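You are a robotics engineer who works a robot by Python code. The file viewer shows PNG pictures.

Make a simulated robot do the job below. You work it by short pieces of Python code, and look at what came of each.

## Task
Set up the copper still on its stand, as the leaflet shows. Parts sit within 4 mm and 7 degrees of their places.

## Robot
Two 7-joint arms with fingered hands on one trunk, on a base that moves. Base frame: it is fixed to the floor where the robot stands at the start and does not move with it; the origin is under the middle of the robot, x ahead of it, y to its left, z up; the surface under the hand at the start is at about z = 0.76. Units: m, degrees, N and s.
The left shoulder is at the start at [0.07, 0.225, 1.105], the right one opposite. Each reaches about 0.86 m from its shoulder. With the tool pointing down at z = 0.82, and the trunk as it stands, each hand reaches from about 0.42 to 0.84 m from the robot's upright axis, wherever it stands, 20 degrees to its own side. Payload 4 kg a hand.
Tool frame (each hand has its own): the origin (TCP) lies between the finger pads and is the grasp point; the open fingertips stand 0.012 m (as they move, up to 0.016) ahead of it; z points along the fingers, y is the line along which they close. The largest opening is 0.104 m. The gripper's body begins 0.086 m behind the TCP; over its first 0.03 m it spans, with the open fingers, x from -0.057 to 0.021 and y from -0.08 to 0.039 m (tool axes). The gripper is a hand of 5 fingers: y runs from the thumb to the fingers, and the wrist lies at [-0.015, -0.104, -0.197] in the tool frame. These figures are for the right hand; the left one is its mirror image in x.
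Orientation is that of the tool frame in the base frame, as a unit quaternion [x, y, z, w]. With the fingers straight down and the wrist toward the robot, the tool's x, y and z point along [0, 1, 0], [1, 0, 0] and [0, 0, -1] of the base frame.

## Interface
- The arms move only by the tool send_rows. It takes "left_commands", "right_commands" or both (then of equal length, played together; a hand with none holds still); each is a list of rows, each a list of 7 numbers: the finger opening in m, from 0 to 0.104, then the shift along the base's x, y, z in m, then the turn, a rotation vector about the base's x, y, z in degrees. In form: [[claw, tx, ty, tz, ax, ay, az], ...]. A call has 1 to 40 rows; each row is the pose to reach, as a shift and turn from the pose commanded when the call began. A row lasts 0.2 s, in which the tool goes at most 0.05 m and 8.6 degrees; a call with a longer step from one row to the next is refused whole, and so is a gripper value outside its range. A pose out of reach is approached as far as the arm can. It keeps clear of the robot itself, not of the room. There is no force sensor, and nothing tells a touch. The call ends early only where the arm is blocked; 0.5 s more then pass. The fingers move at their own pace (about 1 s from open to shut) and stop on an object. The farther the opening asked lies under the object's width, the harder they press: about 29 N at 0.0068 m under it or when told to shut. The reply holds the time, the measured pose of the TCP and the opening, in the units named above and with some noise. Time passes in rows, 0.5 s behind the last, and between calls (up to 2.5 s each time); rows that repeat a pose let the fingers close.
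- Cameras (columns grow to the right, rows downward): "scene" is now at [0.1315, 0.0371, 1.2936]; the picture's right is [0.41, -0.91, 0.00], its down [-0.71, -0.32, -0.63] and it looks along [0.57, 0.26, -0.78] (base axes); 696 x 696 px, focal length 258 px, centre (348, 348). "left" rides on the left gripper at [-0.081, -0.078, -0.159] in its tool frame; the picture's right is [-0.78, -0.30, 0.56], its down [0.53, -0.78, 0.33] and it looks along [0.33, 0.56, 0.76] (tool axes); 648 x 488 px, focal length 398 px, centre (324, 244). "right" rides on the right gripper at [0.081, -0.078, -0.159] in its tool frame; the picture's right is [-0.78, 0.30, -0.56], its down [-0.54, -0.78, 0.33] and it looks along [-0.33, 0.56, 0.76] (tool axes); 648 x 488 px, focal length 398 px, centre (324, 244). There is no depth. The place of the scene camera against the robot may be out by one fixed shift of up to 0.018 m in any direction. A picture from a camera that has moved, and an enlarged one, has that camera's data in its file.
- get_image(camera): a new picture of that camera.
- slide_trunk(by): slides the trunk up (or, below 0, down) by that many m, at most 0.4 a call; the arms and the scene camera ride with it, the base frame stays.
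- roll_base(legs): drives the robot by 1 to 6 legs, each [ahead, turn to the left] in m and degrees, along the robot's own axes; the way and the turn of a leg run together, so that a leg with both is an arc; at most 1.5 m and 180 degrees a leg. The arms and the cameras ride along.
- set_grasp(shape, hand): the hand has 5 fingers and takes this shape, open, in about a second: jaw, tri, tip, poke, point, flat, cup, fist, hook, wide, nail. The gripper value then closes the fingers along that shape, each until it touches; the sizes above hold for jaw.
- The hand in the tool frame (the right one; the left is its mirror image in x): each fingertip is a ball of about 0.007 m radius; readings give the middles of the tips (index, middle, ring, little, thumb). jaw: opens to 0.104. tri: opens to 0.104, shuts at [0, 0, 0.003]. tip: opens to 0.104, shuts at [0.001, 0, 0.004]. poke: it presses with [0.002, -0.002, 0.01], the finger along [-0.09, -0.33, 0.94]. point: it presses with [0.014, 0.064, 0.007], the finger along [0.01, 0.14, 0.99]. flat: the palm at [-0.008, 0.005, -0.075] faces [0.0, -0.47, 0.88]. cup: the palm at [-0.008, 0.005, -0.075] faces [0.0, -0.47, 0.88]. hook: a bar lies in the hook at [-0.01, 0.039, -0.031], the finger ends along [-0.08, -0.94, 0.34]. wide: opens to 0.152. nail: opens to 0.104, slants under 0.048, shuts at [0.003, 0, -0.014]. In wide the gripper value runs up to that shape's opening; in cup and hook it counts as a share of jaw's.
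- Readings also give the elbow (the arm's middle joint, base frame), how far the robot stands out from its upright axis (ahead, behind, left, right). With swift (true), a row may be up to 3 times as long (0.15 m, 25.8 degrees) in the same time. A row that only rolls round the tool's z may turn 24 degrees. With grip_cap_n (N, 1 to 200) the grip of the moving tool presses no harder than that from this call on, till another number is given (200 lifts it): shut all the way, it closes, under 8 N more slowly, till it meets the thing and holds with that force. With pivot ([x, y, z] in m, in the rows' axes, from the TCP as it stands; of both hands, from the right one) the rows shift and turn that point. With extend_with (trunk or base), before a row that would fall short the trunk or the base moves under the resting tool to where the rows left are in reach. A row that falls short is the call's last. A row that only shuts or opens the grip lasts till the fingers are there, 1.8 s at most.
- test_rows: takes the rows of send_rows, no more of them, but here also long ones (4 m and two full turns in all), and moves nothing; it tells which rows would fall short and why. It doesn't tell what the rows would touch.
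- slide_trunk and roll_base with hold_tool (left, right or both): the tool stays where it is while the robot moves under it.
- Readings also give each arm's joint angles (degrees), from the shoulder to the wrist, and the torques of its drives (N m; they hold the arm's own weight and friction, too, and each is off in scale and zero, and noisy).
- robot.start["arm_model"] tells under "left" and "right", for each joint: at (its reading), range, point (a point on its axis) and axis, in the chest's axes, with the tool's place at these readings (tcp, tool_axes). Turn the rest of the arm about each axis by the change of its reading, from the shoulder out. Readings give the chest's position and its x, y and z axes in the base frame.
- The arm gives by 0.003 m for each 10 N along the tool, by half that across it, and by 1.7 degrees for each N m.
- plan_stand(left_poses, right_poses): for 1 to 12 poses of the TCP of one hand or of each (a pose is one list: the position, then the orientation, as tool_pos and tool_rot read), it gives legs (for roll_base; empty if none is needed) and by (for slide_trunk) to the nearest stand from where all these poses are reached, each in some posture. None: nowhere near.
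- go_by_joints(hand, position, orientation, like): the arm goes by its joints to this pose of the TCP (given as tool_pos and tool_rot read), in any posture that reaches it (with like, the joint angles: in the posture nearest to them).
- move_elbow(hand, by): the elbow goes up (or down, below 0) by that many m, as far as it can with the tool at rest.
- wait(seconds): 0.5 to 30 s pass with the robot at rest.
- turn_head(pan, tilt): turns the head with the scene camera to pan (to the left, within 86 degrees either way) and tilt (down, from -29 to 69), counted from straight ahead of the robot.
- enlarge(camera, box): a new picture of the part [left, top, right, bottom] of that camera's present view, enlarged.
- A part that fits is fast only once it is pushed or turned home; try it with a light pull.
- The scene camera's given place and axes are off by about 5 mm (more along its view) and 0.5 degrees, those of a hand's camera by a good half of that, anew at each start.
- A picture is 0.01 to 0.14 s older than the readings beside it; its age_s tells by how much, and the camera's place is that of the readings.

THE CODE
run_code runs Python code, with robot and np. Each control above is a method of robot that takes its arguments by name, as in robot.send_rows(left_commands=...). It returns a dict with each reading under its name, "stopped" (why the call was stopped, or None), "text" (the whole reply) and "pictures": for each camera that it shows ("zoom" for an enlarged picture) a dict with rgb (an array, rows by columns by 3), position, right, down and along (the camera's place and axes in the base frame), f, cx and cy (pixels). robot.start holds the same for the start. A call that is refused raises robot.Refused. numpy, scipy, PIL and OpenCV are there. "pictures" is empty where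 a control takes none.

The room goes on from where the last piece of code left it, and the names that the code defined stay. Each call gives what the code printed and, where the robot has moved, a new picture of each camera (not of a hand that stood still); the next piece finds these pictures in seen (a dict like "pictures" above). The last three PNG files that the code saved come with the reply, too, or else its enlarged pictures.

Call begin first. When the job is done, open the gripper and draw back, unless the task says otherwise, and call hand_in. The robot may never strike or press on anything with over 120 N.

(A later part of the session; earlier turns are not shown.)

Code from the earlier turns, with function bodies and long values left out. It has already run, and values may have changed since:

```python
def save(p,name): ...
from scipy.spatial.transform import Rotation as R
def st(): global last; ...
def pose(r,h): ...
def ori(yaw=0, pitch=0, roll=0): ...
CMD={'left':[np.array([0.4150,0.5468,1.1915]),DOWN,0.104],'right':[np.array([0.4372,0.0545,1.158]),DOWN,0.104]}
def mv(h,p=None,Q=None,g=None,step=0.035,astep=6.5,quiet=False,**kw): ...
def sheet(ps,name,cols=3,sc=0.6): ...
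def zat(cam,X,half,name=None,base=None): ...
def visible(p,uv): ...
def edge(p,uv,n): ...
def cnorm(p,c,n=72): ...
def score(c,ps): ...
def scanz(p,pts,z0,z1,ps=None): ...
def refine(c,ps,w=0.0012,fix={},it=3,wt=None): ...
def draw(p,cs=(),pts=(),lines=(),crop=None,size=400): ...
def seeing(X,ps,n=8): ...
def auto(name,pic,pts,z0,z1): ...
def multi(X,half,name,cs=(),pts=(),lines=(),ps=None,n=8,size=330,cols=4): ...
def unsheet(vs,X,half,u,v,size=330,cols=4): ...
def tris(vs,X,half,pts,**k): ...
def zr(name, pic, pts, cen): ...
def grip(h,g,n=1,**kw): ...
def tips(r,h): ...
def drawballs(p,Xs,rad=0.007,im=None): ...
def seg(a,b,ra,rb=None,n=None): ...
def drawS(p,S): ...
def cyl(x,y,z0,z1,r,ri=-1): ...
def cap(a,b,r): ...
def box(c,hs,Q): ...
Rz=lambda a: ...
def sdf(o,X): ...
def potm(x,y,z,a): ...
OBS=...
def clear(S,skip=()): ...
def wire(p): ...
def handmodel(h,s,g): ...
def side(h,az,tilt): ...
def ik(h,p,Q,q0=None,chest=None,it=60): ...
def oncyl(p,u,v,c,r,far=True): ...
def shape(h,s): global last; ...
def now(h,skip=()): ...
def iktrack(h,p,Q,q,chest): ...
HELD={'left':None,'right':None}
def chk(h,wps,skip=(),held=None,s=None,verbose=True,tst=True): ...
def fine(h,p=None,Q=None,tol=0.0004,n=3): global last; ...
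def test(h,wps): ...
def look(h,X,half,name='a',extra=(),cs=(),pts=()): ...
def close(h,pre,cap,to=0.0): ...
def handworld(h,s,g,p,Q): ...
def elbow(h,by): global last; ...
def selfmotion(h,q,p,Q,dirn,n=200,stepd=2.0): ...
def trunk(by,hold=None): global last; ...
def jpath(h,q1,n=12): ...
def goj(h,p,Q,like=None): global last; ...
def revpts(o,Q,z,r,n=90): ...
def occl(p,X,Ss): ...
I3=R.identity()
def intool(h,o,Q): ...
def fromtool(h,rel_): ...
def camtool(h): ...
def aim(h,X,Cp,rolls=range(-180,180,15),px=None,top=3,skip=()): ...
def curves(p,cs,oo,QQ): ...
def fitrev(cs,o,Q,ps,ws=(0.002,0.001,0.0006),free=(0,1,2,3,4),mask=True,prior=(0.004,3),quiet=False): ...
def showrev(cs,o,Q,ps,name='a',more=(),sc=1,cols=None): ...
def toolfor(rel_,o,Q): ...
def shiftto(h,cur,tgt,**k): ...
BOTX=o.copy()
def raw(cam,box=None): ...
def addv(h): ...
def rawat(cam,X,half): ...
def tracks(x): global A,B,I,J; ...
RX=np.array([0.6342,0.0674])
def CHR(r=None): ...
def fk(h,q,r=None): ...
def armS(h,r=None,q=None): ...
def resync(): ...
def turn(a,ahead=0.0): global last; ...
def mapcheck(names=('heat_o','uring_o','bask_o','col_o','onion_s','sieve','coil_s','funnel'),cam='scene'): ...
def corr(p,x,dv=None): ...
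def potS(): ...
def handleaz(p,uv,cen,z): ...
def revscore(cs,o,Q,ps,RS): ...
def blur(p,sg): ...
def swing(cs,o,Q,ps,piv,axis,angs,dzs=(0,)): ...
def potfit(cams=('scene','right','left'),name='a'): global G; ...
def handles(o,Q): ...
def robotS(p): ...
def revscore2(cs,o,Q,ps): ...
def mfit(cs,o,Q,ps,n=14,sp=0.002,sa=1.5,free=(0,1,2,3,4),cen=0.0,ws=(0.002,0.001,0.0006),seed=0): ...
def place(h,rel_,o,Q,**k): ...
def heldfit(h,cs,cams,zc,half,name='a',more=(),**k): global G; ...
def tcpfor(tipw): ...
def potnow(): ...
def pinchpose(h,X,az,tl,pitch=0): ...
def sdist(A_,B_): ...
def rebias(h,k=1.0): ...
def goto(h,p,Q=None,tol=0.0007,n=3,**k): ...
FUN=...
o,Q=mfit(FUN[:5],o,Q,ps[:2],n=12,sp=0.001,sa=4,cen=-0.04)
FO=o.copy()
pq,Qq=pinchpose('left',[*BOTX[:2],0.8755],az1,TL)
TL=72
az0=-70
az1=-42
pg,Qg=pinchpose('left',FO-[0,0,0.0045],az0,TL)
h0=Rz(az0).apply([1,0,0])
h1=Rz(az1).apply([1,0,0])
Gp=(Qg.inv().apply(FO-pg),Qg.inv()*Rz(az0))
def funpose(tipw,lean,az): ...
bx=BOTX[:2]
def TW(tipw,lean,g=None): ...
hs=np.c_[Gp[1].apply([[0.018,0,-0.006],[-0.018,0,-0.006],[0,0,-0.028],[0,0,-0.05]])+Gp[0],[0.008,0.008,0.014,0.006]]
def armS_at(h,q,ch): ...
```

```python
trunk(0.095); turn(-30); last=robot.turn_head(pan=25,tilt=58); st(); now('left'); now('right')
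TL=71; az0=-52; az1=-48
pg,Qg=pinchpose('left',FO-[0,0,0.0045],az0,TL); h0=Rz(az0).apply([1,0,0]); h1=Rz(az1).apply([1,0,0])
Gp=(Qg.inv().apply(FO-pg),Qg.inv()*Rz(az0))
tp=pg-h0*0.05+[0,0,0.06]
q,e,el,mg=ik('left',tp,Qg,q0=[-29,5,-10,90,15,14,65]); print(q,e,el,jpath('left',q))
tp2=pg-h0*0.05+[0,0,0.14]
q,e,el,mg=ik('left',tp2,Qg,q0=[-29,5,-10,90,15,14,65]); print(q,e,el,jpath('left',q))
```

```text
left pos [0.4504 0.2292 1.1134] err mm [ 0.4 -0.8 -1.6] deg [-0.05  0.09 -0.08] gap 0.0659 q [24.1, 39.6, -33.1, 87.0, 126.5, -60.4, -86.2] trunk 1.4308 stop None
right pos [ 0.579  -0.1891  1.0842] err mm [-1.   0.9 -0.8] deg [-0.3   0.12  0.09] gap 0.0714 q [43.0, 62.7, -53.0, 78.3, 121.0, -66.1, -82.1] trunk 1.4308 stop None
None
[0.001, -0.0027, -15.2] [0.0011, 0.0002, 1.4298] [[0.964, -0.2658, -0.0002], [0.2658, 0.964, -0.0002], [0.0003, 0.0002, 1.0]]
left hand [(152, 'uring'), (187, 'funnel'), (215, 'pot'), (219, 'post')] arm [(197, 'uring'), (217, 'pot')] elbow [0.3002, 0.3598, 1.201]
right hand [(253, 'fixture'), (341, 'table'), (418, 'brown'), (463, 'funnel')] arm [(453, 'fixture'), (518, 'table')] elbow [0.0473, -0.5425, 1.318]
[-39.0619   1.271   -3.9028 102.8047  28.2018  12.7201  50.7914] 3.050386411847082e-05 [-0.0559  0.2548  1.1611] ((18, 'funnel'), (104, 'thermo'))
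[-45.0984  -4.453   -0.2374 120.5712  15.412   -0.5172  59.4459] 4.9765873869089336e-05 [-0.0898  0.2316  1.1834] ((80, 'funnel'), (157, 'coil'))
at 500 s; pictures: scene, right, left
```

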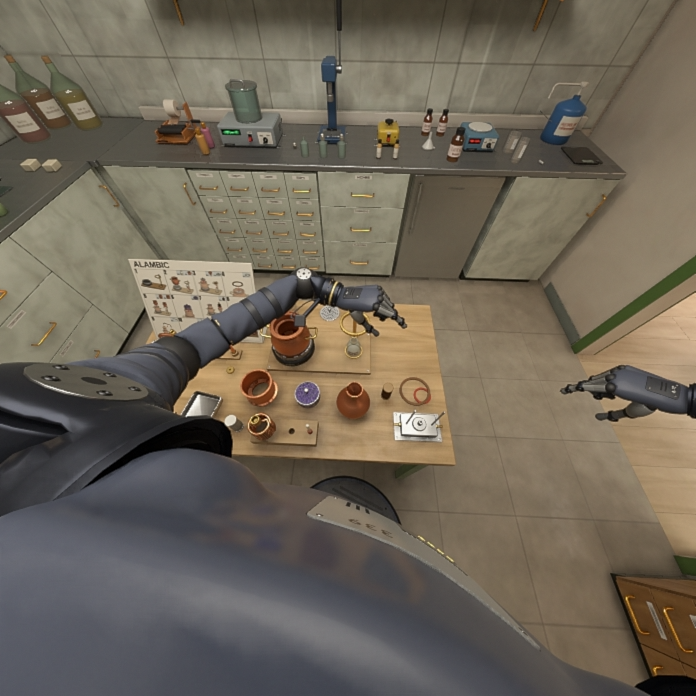

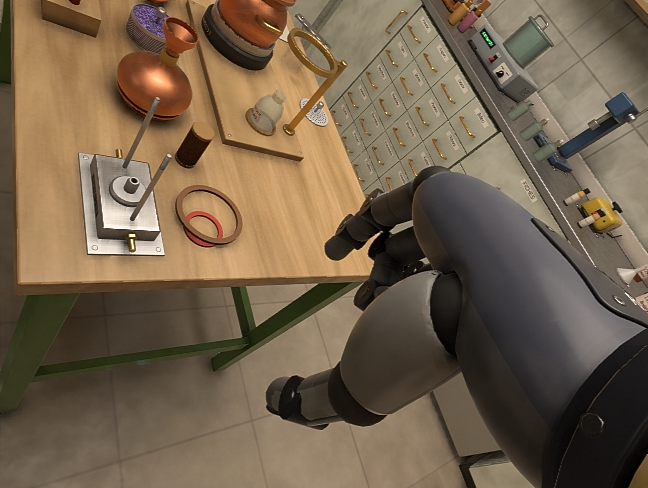

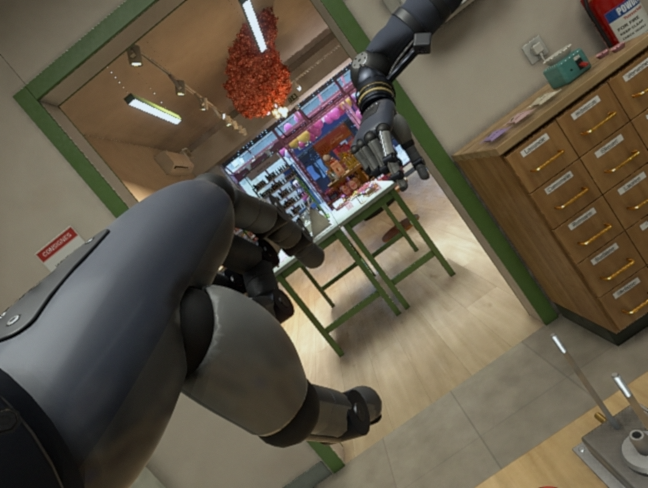

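```python
Qa=side('left',az0,88); tp=np.array([0.42,0.10,1.05])
q,e,el,mg=ik('left',tp,Qa,q0=[-35,8,-10,105,20,18,60]); print(q,e,el,jpath('left',q))
goj('left',tp,Qa,q)
chk('left',[(pg-h0*0.05+[0,0,0.05],side('left',az0,74),None),(pg-h0*0.04+[0,0,0.012],Qg,None),(pg,None,None)])
hs=np.c_[Gp[1].apply([[0.018,0,-0.006],[-0.018,0,-0.006],[0,0,-0.028],[0,0,-0.05]])+Gp[0],[0.008,0.008,0.014,0.006]]
chk('left',[(pg-h0*0.05+[0,0,0.05],side('left',az0,74),None),(pg,Qg,0.042),(pg+[0,0,0.035],None,None),TW(np.r_[bx,0.875]-h1*0.11,0),TW(np.r_[bx,0.856]-h1*0.05,5),TW([*bx,0.854],5),TW([*bx,0.84],0),TW([*bx,0.824],0),(None,None,0.06),TW(np.r_[bx,0.828]-h1*0.06,0)],skip=['funnel'],held=hs)
chk('right',[([0.60,-0.20,1.02],ori(92,15),None)])
```

```text
[-39.8419  12.8219  -6.7594 110.5026  38.5226  22.2782  58.3788] 2.2193025743548968e-05 [-0.0376  0.3171  1.1697] ((68, 'funnel'), (126, 'coil'))
left pos [0.4193 0.1007 1.051 ] err mm [-0.7  0.7  1. ] deg [-0.1  -0.06 -0.01] gap 0.0658 q [-39.8, 13.2, -6.8, 110.5, 39.0, 22.4, 58.2] trunk 1.4298 stop None
left hand [(126, 'funnel'), (127, 'coil'), (132, 'thermo'), (164, 'uring')] arm [(131, 'coil'), (154, 'thermo')] elbow [-0.036, 0.3216, 1.1718]
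[0.397 0.076 0.946] hand [(51, 'thermo'), (54, 'funnel'), (92, 'onion')] arm [(116, 'thermo')] held [] ik 0.0 [-37   6  -8  98  35  20  49]
[0.403 0.068 0.908] hand [(20, 'thermo'), (26, 'funnel'), (57, 'onion')] arm [(91, 'thermo')] held [] ik 0.0 [-33   4  -9  90  34  21  48]
[0.428 0.037 0.896] hand [(4, 'funnel'), (21, 'thermo'), (29, 'onion')] arm [(68, 'thermo')] held [] ik 0.0 [-27   1  -9  85  33  20  46]
every row is in reach
[0.397 0.076 0.946] hand [(51, 'thermo'), (92, 'onion'), (104, 'coil')] arm [(116, 'thermo')] held [(46, 'onion'), (112, 'thermo')] ik 0.0 [-37   6  -8  98  35  20  49]
[0.428 0.037 0.896] hand [(29, 'onion'), (29, 'thermo'), (79, 'basket')] arm [(68, 'thermo')] held [(-16, 'onion'), (83, 'table')] ik 0.0 [-27   1  -9  85  33  20  46]
[0.428 0.037 0.931] hand [(39, 'onion'), (42, 'thermo'), (93, 'basket')] arm [(81, 'thermo')] held [(1, 'onion'), (99, 'brown')] ik 0.0 [-31  -2  -6  94  33  14  43]
[0.559 0.152 0.927] hand [(28, 'pot'), (52, 'onion'), (54, 'thermo')] arm [(56, 'coil')] held [(19, 'onion'), (40, 'uring')] ik 0.0 [-16  12   0  83  40   8  52]
[0.596 0.111 0.908] hand [(18, 'pot'), (31, 'uring'), (57, 'heater')] arm [(57, 'coil')] held [(24, 'uring'), (33, 'bottle')] ik 0.0 [-5 13 -9 68 40 19 58]
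[0.629 0.074 0.906] hand [(14, 'uring'), (18, 'pot'), (36, 'post')] arm [(63, 'thermo')] held [(3, 'bottle'), (34, 'uring')] ik 0.0 [  2   9 -10  60  39  20  56]
[0.632 0.07  0.892] hand [(19, 'uring'), (26, 'pot'), (32, 'post')] arm [(74, 'thermo')] held [(-11, 'bottle'), (44, 'post')] ik 0.0 [ 3  6 -5 60 39 14 49]
[0.632 0.07  0.876] hand [(22, 'bottle'), (30, 'pot'), (30, 'uring')] arm [(63, 'basket')] held [(-20, 'bottle'), (44, 'post')] ik 0.0 [ 5  7 -9 54 39 19 52]
[0.632 0.07  0.876] hand [(24, 'bottle'), (28, 'post'), (30, 'pot')] arm [(63, 'basket')] held [(-20, 'bottle'), (44, 'post')] ik 0.0 [ 5  7 -9 54 39 19 52]
[0.592 0.115 0.88 ] hand [(14, 'pot'), (30, 'bottle'), (40, 'uring')] arm [(54, 'thermo')] held [(-12, 'bottle'), (44, 'sring')] ik 0.0 [-4 12 -8 65 40 17 54]
every row is in reach
[ 0.6  -0.2   1.02] hand [(177, 'fixture'), (188, 'uring'), (226, 'brown')] arm [(290, 'fixture')] held [] ik 0.0626 [  71  -11  -63    2  112  -85 -122]
right hand would fall short: row 2 (row 2: joint 4 at its end (1 is at the shoulder); short by 0.041 m and 4.0 degrees; the last pose is in reach with the trunk moved by -0.1 m; with extend_with the robot looks for a place from which the rows are in reach)
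at 503 s; pictures: scene, left
```

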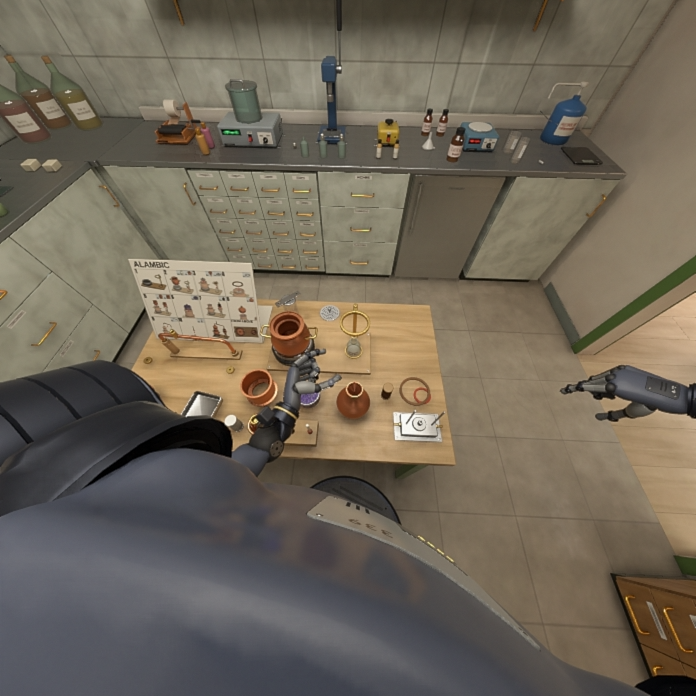

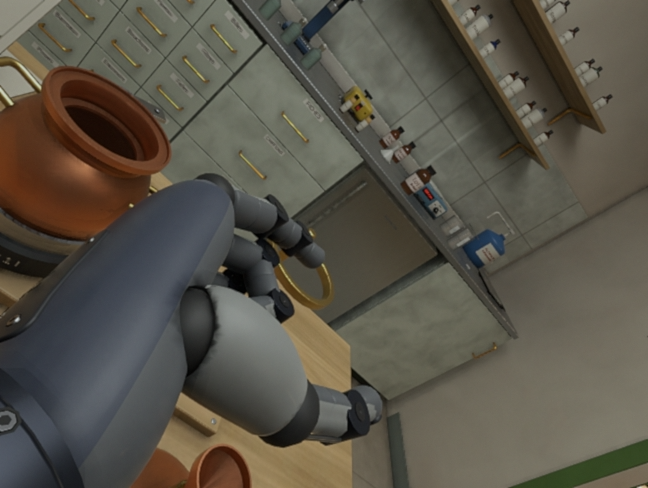

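```python
chk('right',[([0.53,-0.24,1.03],ori(78,18),None)])
mv('right',[0.53,-0.24,1.03],ori(78,18)); now('right')
mv('left',pg-h0*0.05+[0,0,0.05],side('left',az0,74),step=0.025); now('left')
goto('left',pg-h0*0.04+[0,0,0.012],Qg,step=0.015); now('left')
ps=[zat(c,FO-[0,0,0.015],0.05) for c in('left','scene','right')]
o,Q=mfit(FUN[:5],FO,I3,ps[1:],n=6,sp=0.001,sa=1,cen=-0.02); FO=o
ol,_=mfit(FUN[:5],FO,Q,ps[:1],n=6,sp=0.001,free=(0,1)); showrev(FUN[:5],o,Q,ps); print(ol-FO)
```

```text
[ 0.53 -0.24  1.03] hand [(153, 'fixture'), (235, 'brown'), (243, 'uring')] arm [(287, 'fixture')] held [] ik 0.0 [ 52  27 -60  56 113 -67 -87]
every row is in reach
right pos [ 0.5292 -0.2401  1.029 ] err mm [-0.8 -0.1 -1. ] deg [-0.18  0.15  0.17] gap 0.0714 q [51.9, 26.6, -60.2, 56.4, 112.6, -67.5, -86.8] trunk 1.4302 stop None
right hand [(152, 'fixture'), (233, 'brown'), (242, 'uring'), (245, 'table')] arm [(286, 'fixture'), (390, 'table')] elbow [0.2066, -0.428, 1.2517]
left pos [0.3968 0.0765 0.9471] err mm [-0.2  0.4  0.9] deg [-0.09 -0.13 -0.  ] gap 0.0658 q [-36.9, 6.2, -8.2, 97.8, 34.9, 20.2, 49.6] trunk 1.4302 stop None
left hand [(51, 'thermo'), (55, 'funnel'), (93, 'onion'), (104, 'coil')] arm [(116, 'thermo'), (121, 'coil')] elbow [-0.0408, 0.2786, 1.1559]
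left pos [0.4036 0.0694 0.9079] err mm [ 0.4  1.2 -0.3] deg [ 0.09 -0.1  -0.09] gap 0.0658 q [-32.7, 4.7, -8.7, 90.2, 34.1, 21.0, 48.3] trunk 1.4302 stop None
left hand [(20, 'thermo'), (27, 'funnel'), (57, 'onion'), (80, 'basket')] arm [(90, 'thermo'), (108, 'coil')] elbow [-0.0203, 0.2628, 1.1422]
6.603 [0.4305 0.035  0.8984] axis [0.001  0.0026]
6.602 [0.4305 0.035  0.8984] axis [0.0011 0.0033]
6.602 [0.4306 0.035  0.8985] axis [0.0029 0.0048]
4.281 [0.4307 0.0353 0.8984] axis [0.001  0.0026]
4.281 [0.4307 0.0353 0.8984] axis [0.001  0.0026]
4.28 [0.4307 0.0353 0.8984] axis [0.001  0.0026]
[0.0002 0.0003 0.    ]
at 511 s; pictures: scene, right, left, a.png
```

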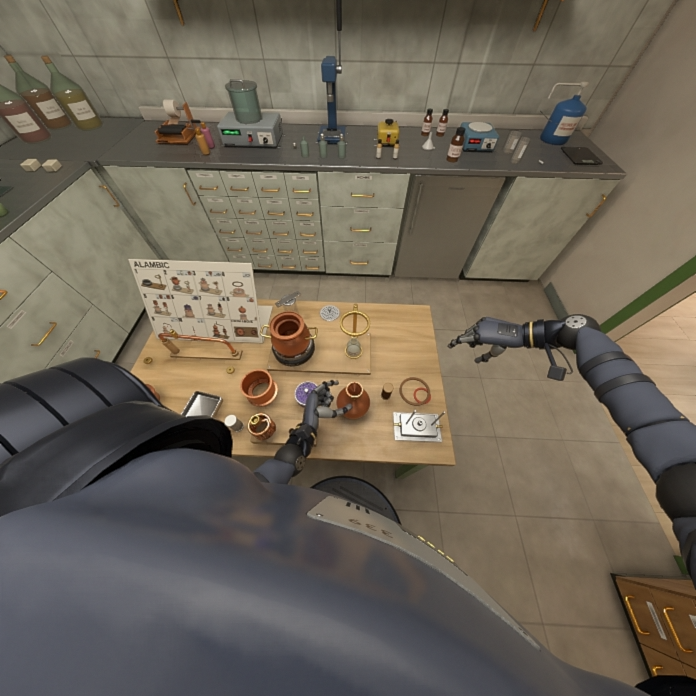

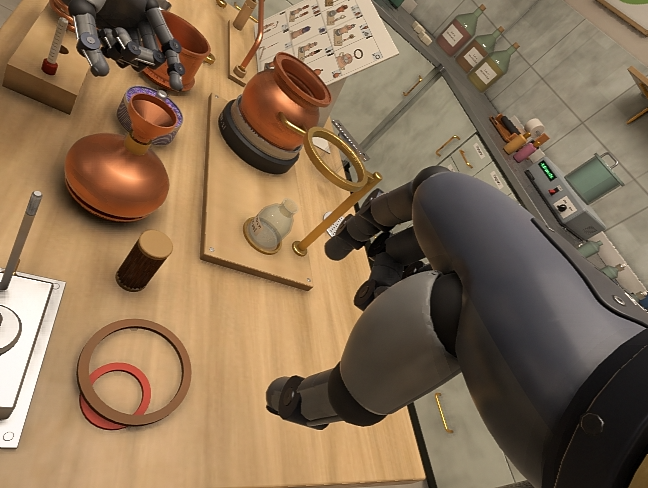

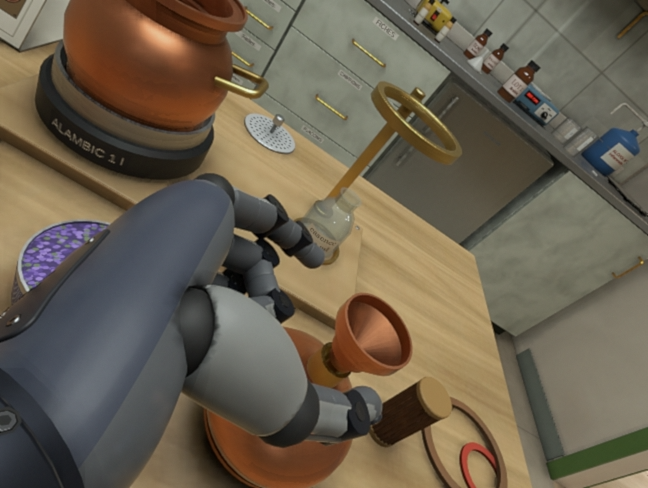

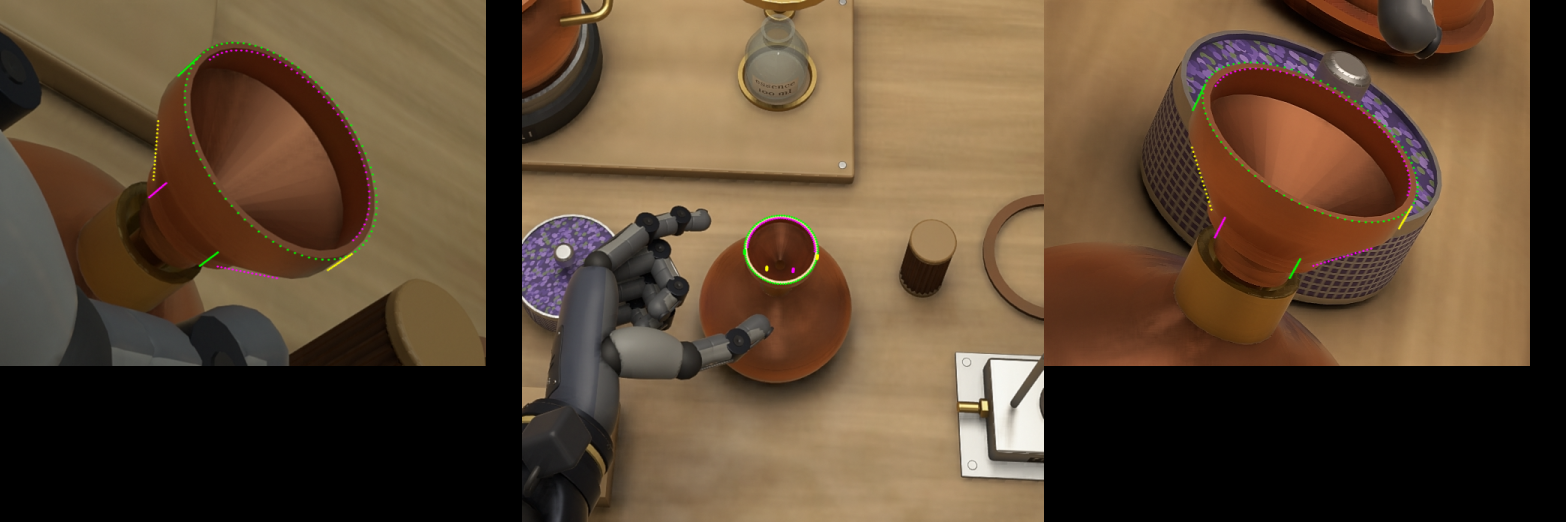

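```python
pg,Qg=pinchpose('left',FO-[0,0,0.0042],az0,TL)
goto('left',pg,Qg,step=0.008); T=tips(last,'left')[[0,4]]; print(T,T.mean(0)-FO)
G=intool('left',FO,Rz(az0)); a=zat('right',FO-[0,0,0.01],0.07)
close('left',0.053,7); T=tips(last,'left')[[0,4]]; print(T,T.mean(0)-FO)
b=zat('right',FO-[0,0,0.01],0.07); sheet([a,b],'b',cols=2,sc=0.9)
mv('left',CMD['left'][0]+[0,0,0.008],step=0.003); st()
o,Q,ps=heldfit('left',FUN[:5],('left','scene','right'),-0.02,0.05,n=8,sp=0.001)
```

```text
left pos [0.429  0.0376 0.8957] err mm [0.2 0.3 0.5] deg [-0.01 -0.16  0.03] gap 0.0658 q [-26.7, 1.2, -9.3, 84.4, 33.4, 20.7, 46.4] trunk 1.4302 stop None
[[0.4628 0.0593 0.8939]
 [0.3984 0.0103 0.8938]] [ 0.0001 -0.0002 -0.0046]
left pos [0.4289 0.0376 0.8956] err mm [0.1 0.3 0.4] deg [ 0.05 -0.19 -0.06] gap 0.043 q [-26.7, 1.3, -9.3, 84.4, 33.4, 20.7, 46.4] trunk 1.4302 stop None
[[-0.0002, 0.0278, 0.0035], [0.0092, -0.0023, -0.0552], [0.0252, -0.0064, -0.063], [0.0356, -0.0076, -0.0673], [-0.0005, -0.0301, 0.0025]]
[[0.4529 0.052  0.8947]
 [0.4067 0.0171 0.8952]] [-0.0007 -0.0005 -0.0035]
left pos [0.4292 0.0377 0.903 ] err mm [ 0.4  0.4 -0.2] deg [ 0.2  -0.09  0.01] gap 0.0423 q [-27.5, 0.7, -8.6, 86.5, 33.4, 19.2, 45.6] trunk 1.4302 stop None
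6.323 [0.4296 0.0347 0.9061] axis [-0.0051  0.0058]
6.298 [0.4296 0.0345 0.906 ] axis [-0.0098 -0.0047]
6.298 [0.4296 0.0345 0.906 ] axis [-0.0096 -0.0051]
at 519 s; pictures: scene, left, b.png, a.png
```

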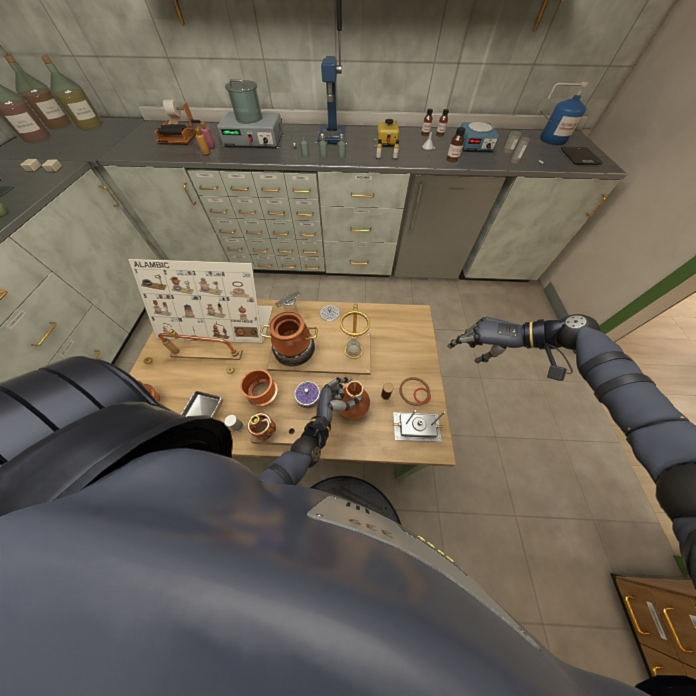

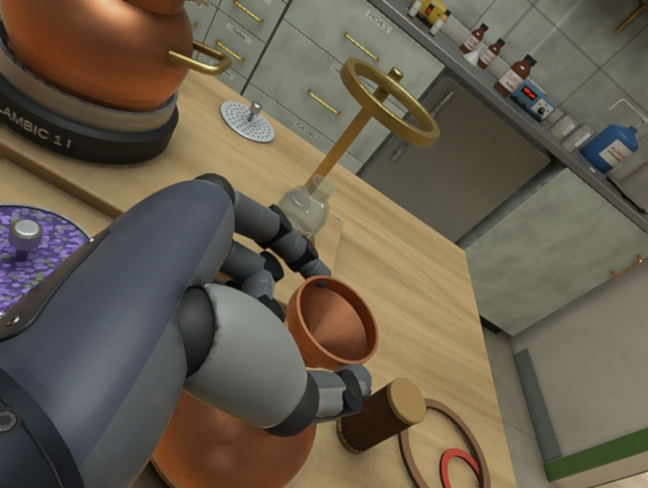

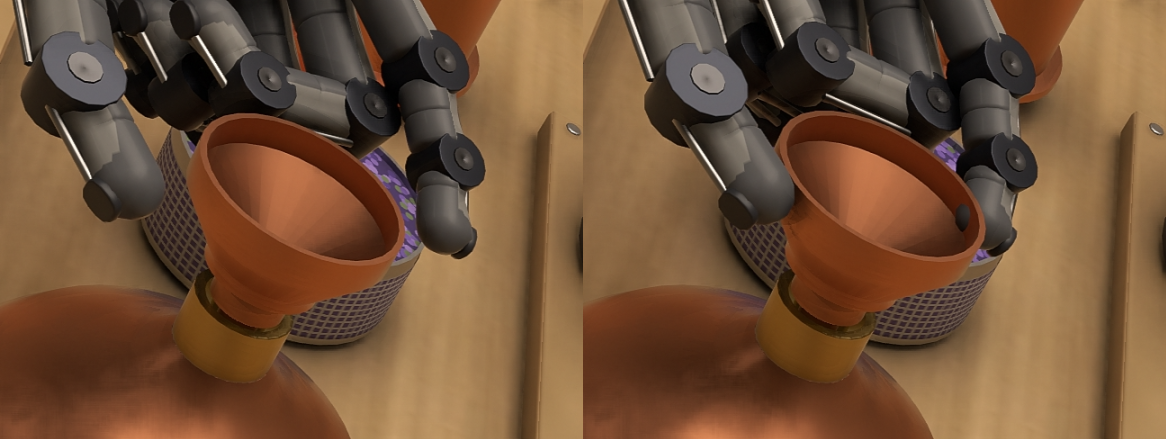

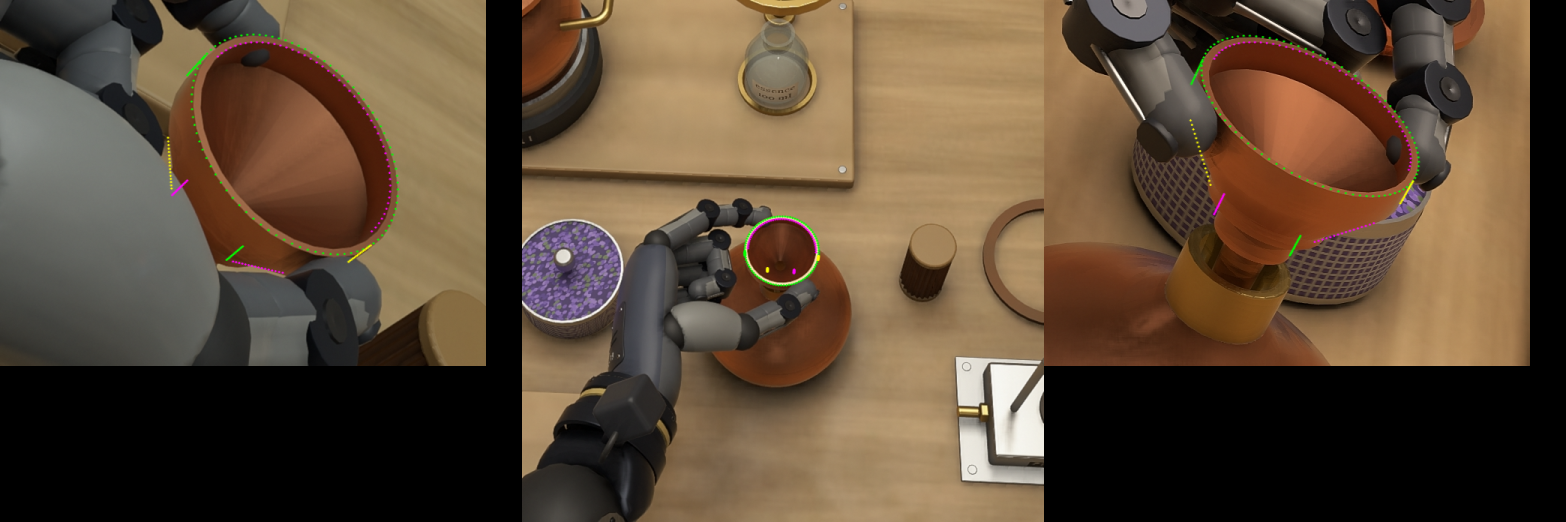

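```python
del OBS['funnel']; Gp=G; HELD['left']=hs
mv('left',CMD['left'][0]+[0,0,0.027],step=0.007); now('left')
chk('left',[TW(np.r_[bx,0.875]-h1*0.11,0),TW(np.r_[bx,0.856]-h1*0.05,5)],tst=True)
mv('left',*TW(np.r_[bx,0.875]-h1*0.11,0),step=0.02); now('left')
mv('left',*TW(np.r_[bx,0.857]-h1*0.045,5),step=0.012); st(); now('left')
o,Q,ps=heldfit('left',FUN,('left','scene','right'),-0.03,0.07,n=8,sp=0.001); Gp=G
MOUTH=[(0,0.0135,'all'),(0,0.0106,'all')]
pb=[zat(c,[*bx,0.85],0.04) for c in('left','scene','right')]
bo,_=mfit(MOUTH,np.r_[bx,0.850],I3,pb,n=8,sp=0.001,free=(0,1,2)); showrev(MOUTH,bo,I3,pb,'b'); print(bo,Q.apply([0,0,-0.056])+o)
```

```text
left pos [0.4285 0.0367 0.931 ] err mm [-0.3 -0.6  0.8] deg [ 0.2  -0.09  0.01] gap 0.0423 q [-30.3, -1.3, -6.4, 93.7, 33.5, 14.1, 43.0] trunk 1.4302 stop None
left hand [(50, 'onion'), (57, 'thermo'), (105, 'basket'), (116, 'holder')] arm [(93, 'thermo'), (134, 'coil')] elbow [-0.018, 0.2274, 1.1385]
[0.56  0.153 0.928] hand [(27, 'pot'), (52, 'onion'), (53, 'thermo')] arm [(57, 'coil')] held [(18, 'onion'), (39, 'uring')] ik 0.0 [-16  12   1  83  40   8  52]
[0.597 0.112 0.909] hand [(17, 'pot'), (31, 'uring'), (57, 'heater')] arm [(58, 'coil')] held [(24, 'uring'), (33, 'bottle')] ik 0.0 [-5 13 -8 68 41 19 57]
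every row is in reach
left pos [0.5611 0.1534 0.9291] err mm [1.  0.5 1.2] deg [ 0.07  0.12 -0.24] gap 0.0421 q [-15.7, 12.5, 0.7, 83.3, 40.8, 7.5, 51.5] trunk 1.4302 stop None
left hand [(26, 'pot'), (59, 'uring'), (61, 'coil'), (71, 'heater')] arm [(57, 'coil'), (93, 'thermo')] elbow [0.0804, 0.2846, 1.1165]
left pos [0.6    0.108  0.9107] err mm [-0.5 -0.   1.2] deg [ 0.24  0.27 -0.1 ] gap 0.0418 q [-4.6, 11.9, -7.9, 68.2, 40.4, 17.8, 55.9] trunk 1.4302 stop None
left hand [(18, 'pot'), (28, 'uring'), (61, 'heater'), (65, 'thermo')] arm [(66, 'thermo'), (67, 'coil')] elbow [0.1372, 0.2627, 1.1108]
4.96 [0.6011 0.1053 0.9146] axis [-0.0401  0.0601]
4.959 [0.6011 0.1053 0.9146] axis [-0.0378  0.0615]
4.957 [0.6011 0.1053 0.9146] axis [-0.0386  0.0622]
3.414 [0.6346 0.0687 0.8491] axis [0. 0.]
3.413 [0.6346 0.0687 0.8491] axis [0. 0.]
3.413 [0.6346 0.0687 0.8491] axis [0. 0.]
[0.6346 0.0687 0.8491] [0.6034 0.1019 0.8588]
at 526 s; pictures: scene, left, a.png, b.png
```

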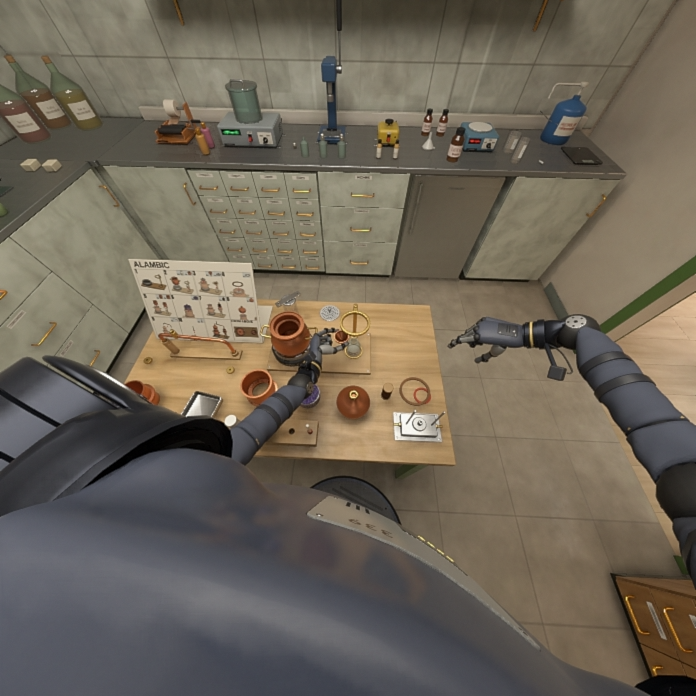

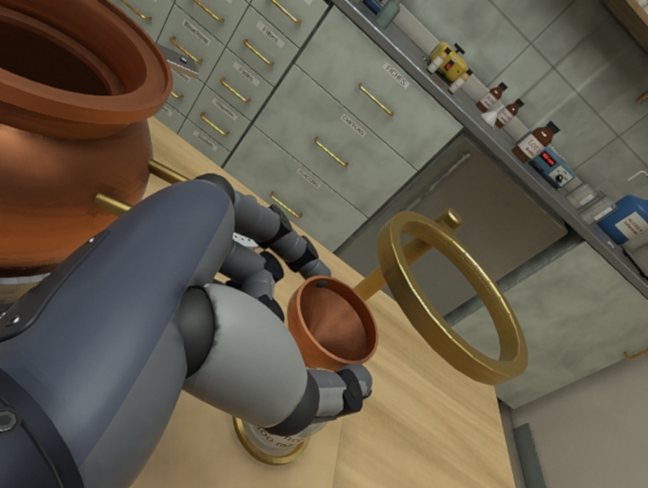

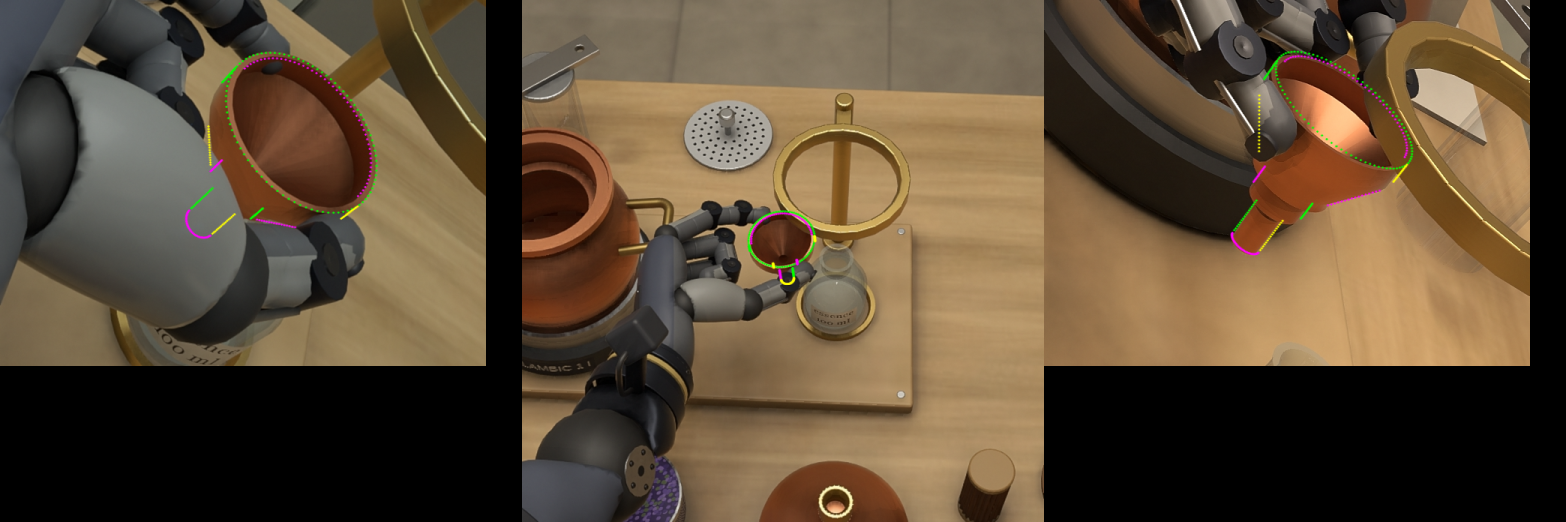

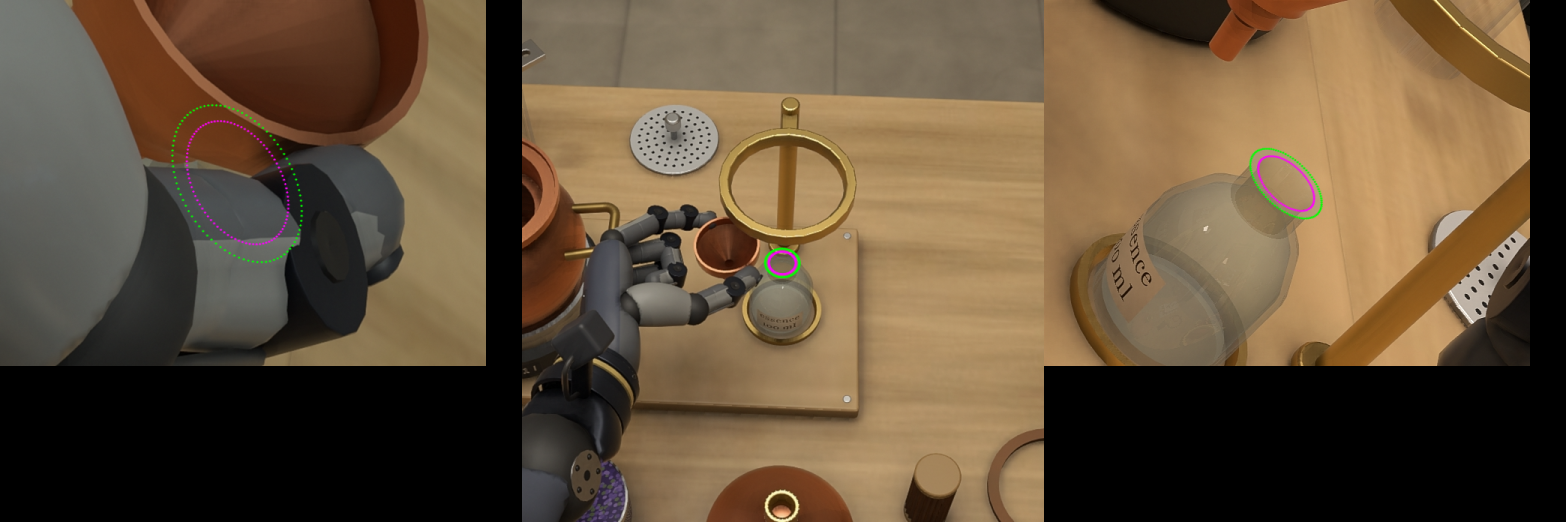

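```python
bx=bo[:2]; rebias('left',0.7)
mv('left',*TW([*bx,0.854],4),step=0.01); st(); now('left'); o,Q=fromtool('left',G); print(Q.apply([0,0,-0.056])+o)
a=zat('right',[*bx,0.87],0.07)
p,T,_=TW([*bx,0.841],0); goto('left',p,T,step=0.004,astep=1.5)
o,Q,ps=heldfit('left',FUN,('left','scene','right'),-0.03,0.06,n=8,sp=0.001,more=[[*bo,0.0135],[*bo,0.0106]]); Gp=G; print(Q.apply([0,0,-0.035])+o-bo); save(a,'b.png')
```

```text
left pos [0.6318 0.0762 0.9053] err mm [ 1.   1.7 -0.7] deg [-0.16 -0.11 -0.06] gap 0.0418 q [2.7, 8.9, -9.5, 59.8, 39.4, 19.4, 55.1] trunk 1.4302 stop None
left hand [(16, 'uring'), (21, 'pot'), (34, 'post'), (40, 'bottle')] arm [(73, 'thermo'), (74, 'basket')] elbow [0.1746, 0.2369, 1.104]
[0.6357 0.0699 0.8531]
left pos [0.6343 0.0718 0.8924] err mm [ 1.1 -0.  -0.9] deg [ 0.1   0.09 -0.15] gap 0.0418 q [3.4, 6.6, -6.4, 59.0, 38.7, 15.7, 50.0] trunk 1.4302 stop None
4.988 [0.6343 0.0686 0.8957] axis [-0.0139 -0.0102]
4.978 [0.6343 0.0686 0.8957] axis [-0.0134 -0.0102]
4.975 [0.6343 0.0686 0.8956] axis [-0.0136 -0.0115]
[0.0001 0.0003 0.0116]
at 531 s; pictures: scene, left, a.png, b.png
```

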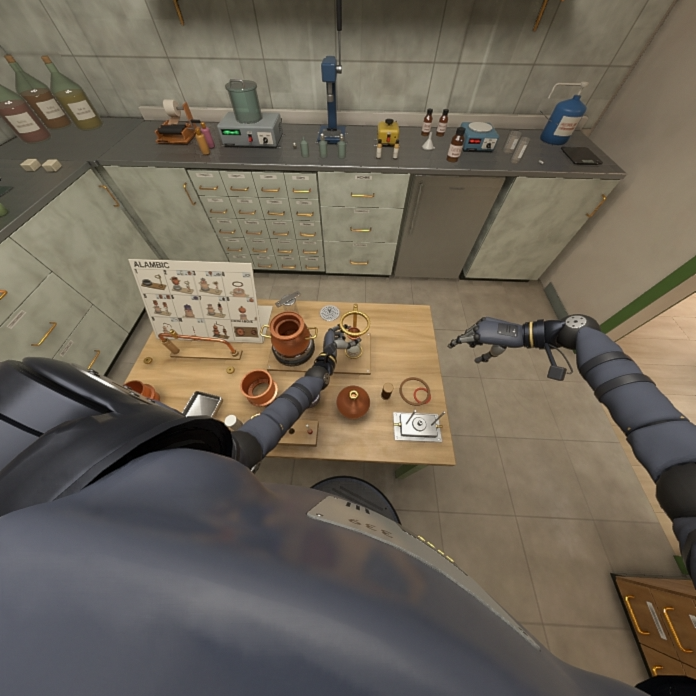

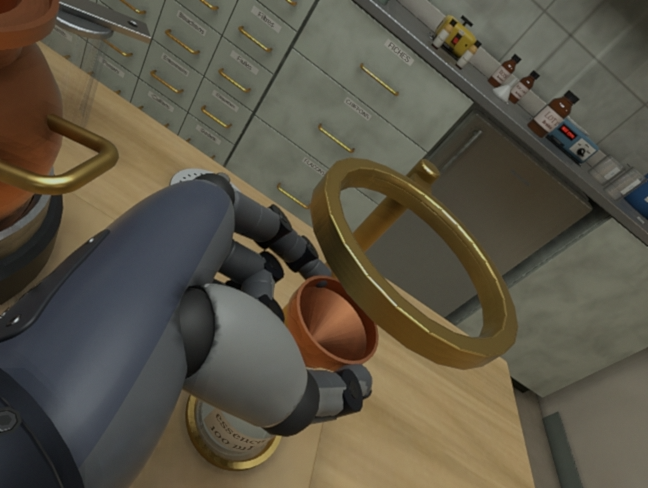

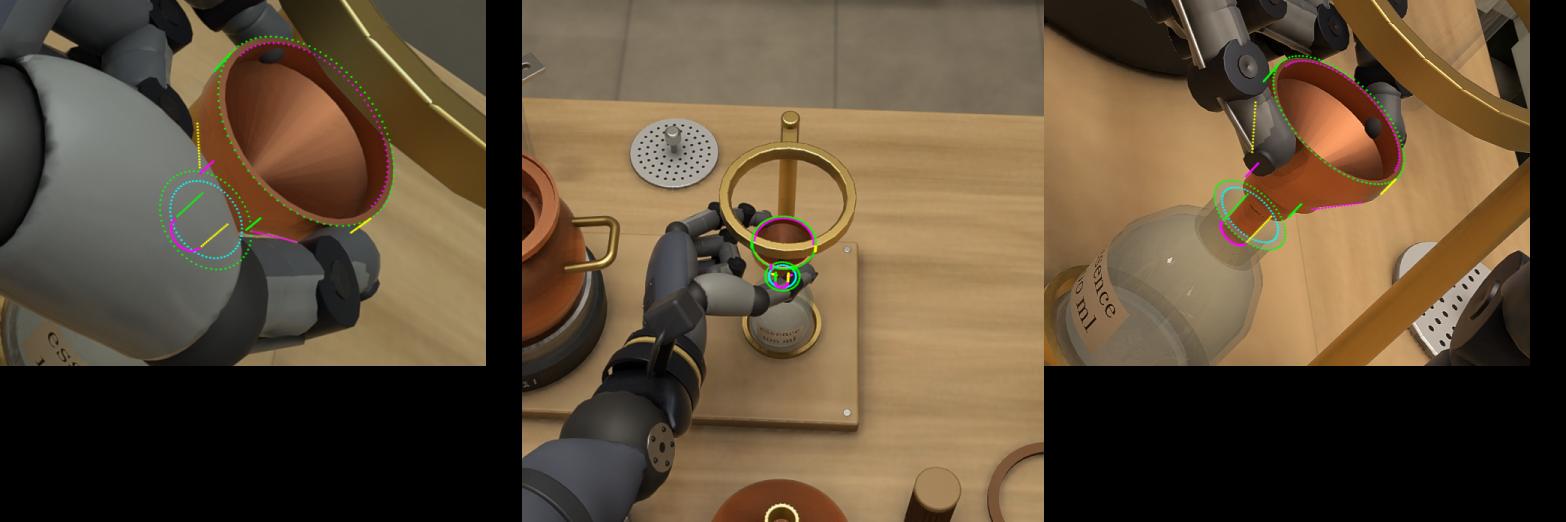

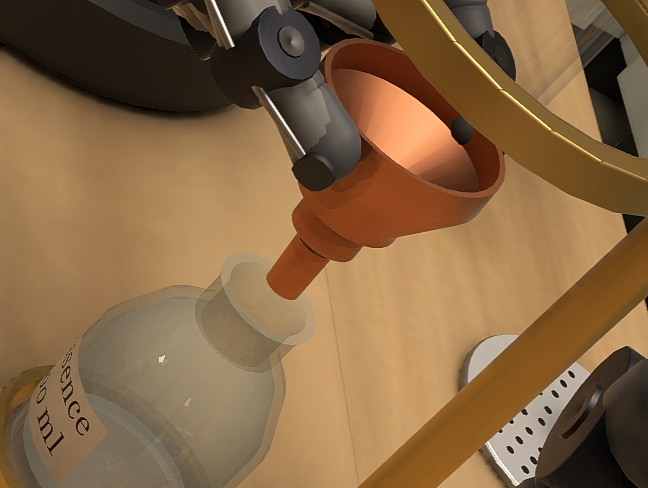

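```python
rebias('left'); p0=pose(last,'left')[0]
mv('left',p0-[0,0,0.010],step=0.003); mv('left',p0-[0,0,0.0168],step=0.002); st()
o,Q,ps=heldfit('left',FUN[:4],('scene','right'),-0.03,0.06,n=6,sp=0.001,more=[[*bo,0.0135]]); print(o-bo)
if abs(o[2]-bo[2]-0.030)<0.0015:
    grip('left',0.048); grip('left',0.062); HELD['left']=None
    mv('left',CMD['left'][0]-h1*0.045+[0,0,0.003],step=0.01); now('left'); mv('left',CMD['left'][0]-Rz(-20).apply([0.05,0,0])+[0,0,0.03],step=0.02); now('left')
    st(); ps=[zat(c,o-[0,0,0.02],0.06) for c in('left','scene','right')]
    o,Q=mfit(FUN[:4],o,I3,ps,n=6,sp=0.001,cen=-0.02); showrev(FUN[:4],o,Q,ps,'b'); print(o-bo,o[:2]-RX)
```

```text
left pos [0.6325 0.0712 0.8826] err mm [-1.8 -0.6  0.2] deg [ 0.06  0.   -0.13] gap 0.0418 q [4.6, 7.1, -8.3, 55.7, 38.5, 18.1, 51.8] trunk 1.4302 stop None
left pos [0.6328 0.07   0.8758] err mm [-1.5 -1.8  0.2] deg [ 0.06  0.   -0.13] gap 0.0418 q [5.7, 7.5, -9.8, 52.8, 38.3, 20.1, 53.4] trunk 1.4302 stop None
6.052 [0.634  0.0684 0.8785] axis [-0.0117  0.0137]
5.822 [0.6327 0.0662 0.88  ] axis [-0.0021  0.0145]
5.795 [0.6332 0.0665 0.8801] axis [ 0.037  -0.0142]
[-0.0006 -0.0002  0.0294]
left pos [0.6031 0.1038 0.8785] err mm [-1.1 -1.4 -0.1] deg [ 0.06  0.   -0.13] gap 0.0643 q [-1.5, 10.7, -8.7, 61.1, 39.1, 18.8, 54.4] trunk 1.4302 stop None
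left hand [(13, 'pot'), (43, 'heater'), (46, 'bottle'), (48, 'basket')] arm [(53, 'thermo'), (60, 'basket')] elbow [0.1558, 0.2499, 1.1038]
left pos [0.5554 0.1212 0.909 ] err mm [-1.8 -1.1  0.4] deg [ 0.06  0.   -0.13] gap 0.0643 q [-13.2, 9.7, -2.7, 77.8, 39.8, 12.8, 50.1] trunk 1.4302 stop None
left hand [(38, 'pot'), (47, 'uring'), (55, 'thermo'), (65, 'coil')] arm [(58, 'thermo'), (59, 'coil')] elbow [0.0884, 0.2645, 1.1101]
5.285 [0.6346 0.0695 0.8779] axis [ 0.0263 -0.0051]
5.273 [0.6346 0.0695 0.8779] axis [ 0.0253 -0.0053]
5.251 [0.6346 0.0694 0.8779] axis [ 0.0237 -0.008 ]
[0.     0.0008 0.0289] [0.0004 0.0021]
at 542 s; pictures: scene, left, a.png, b.png
```

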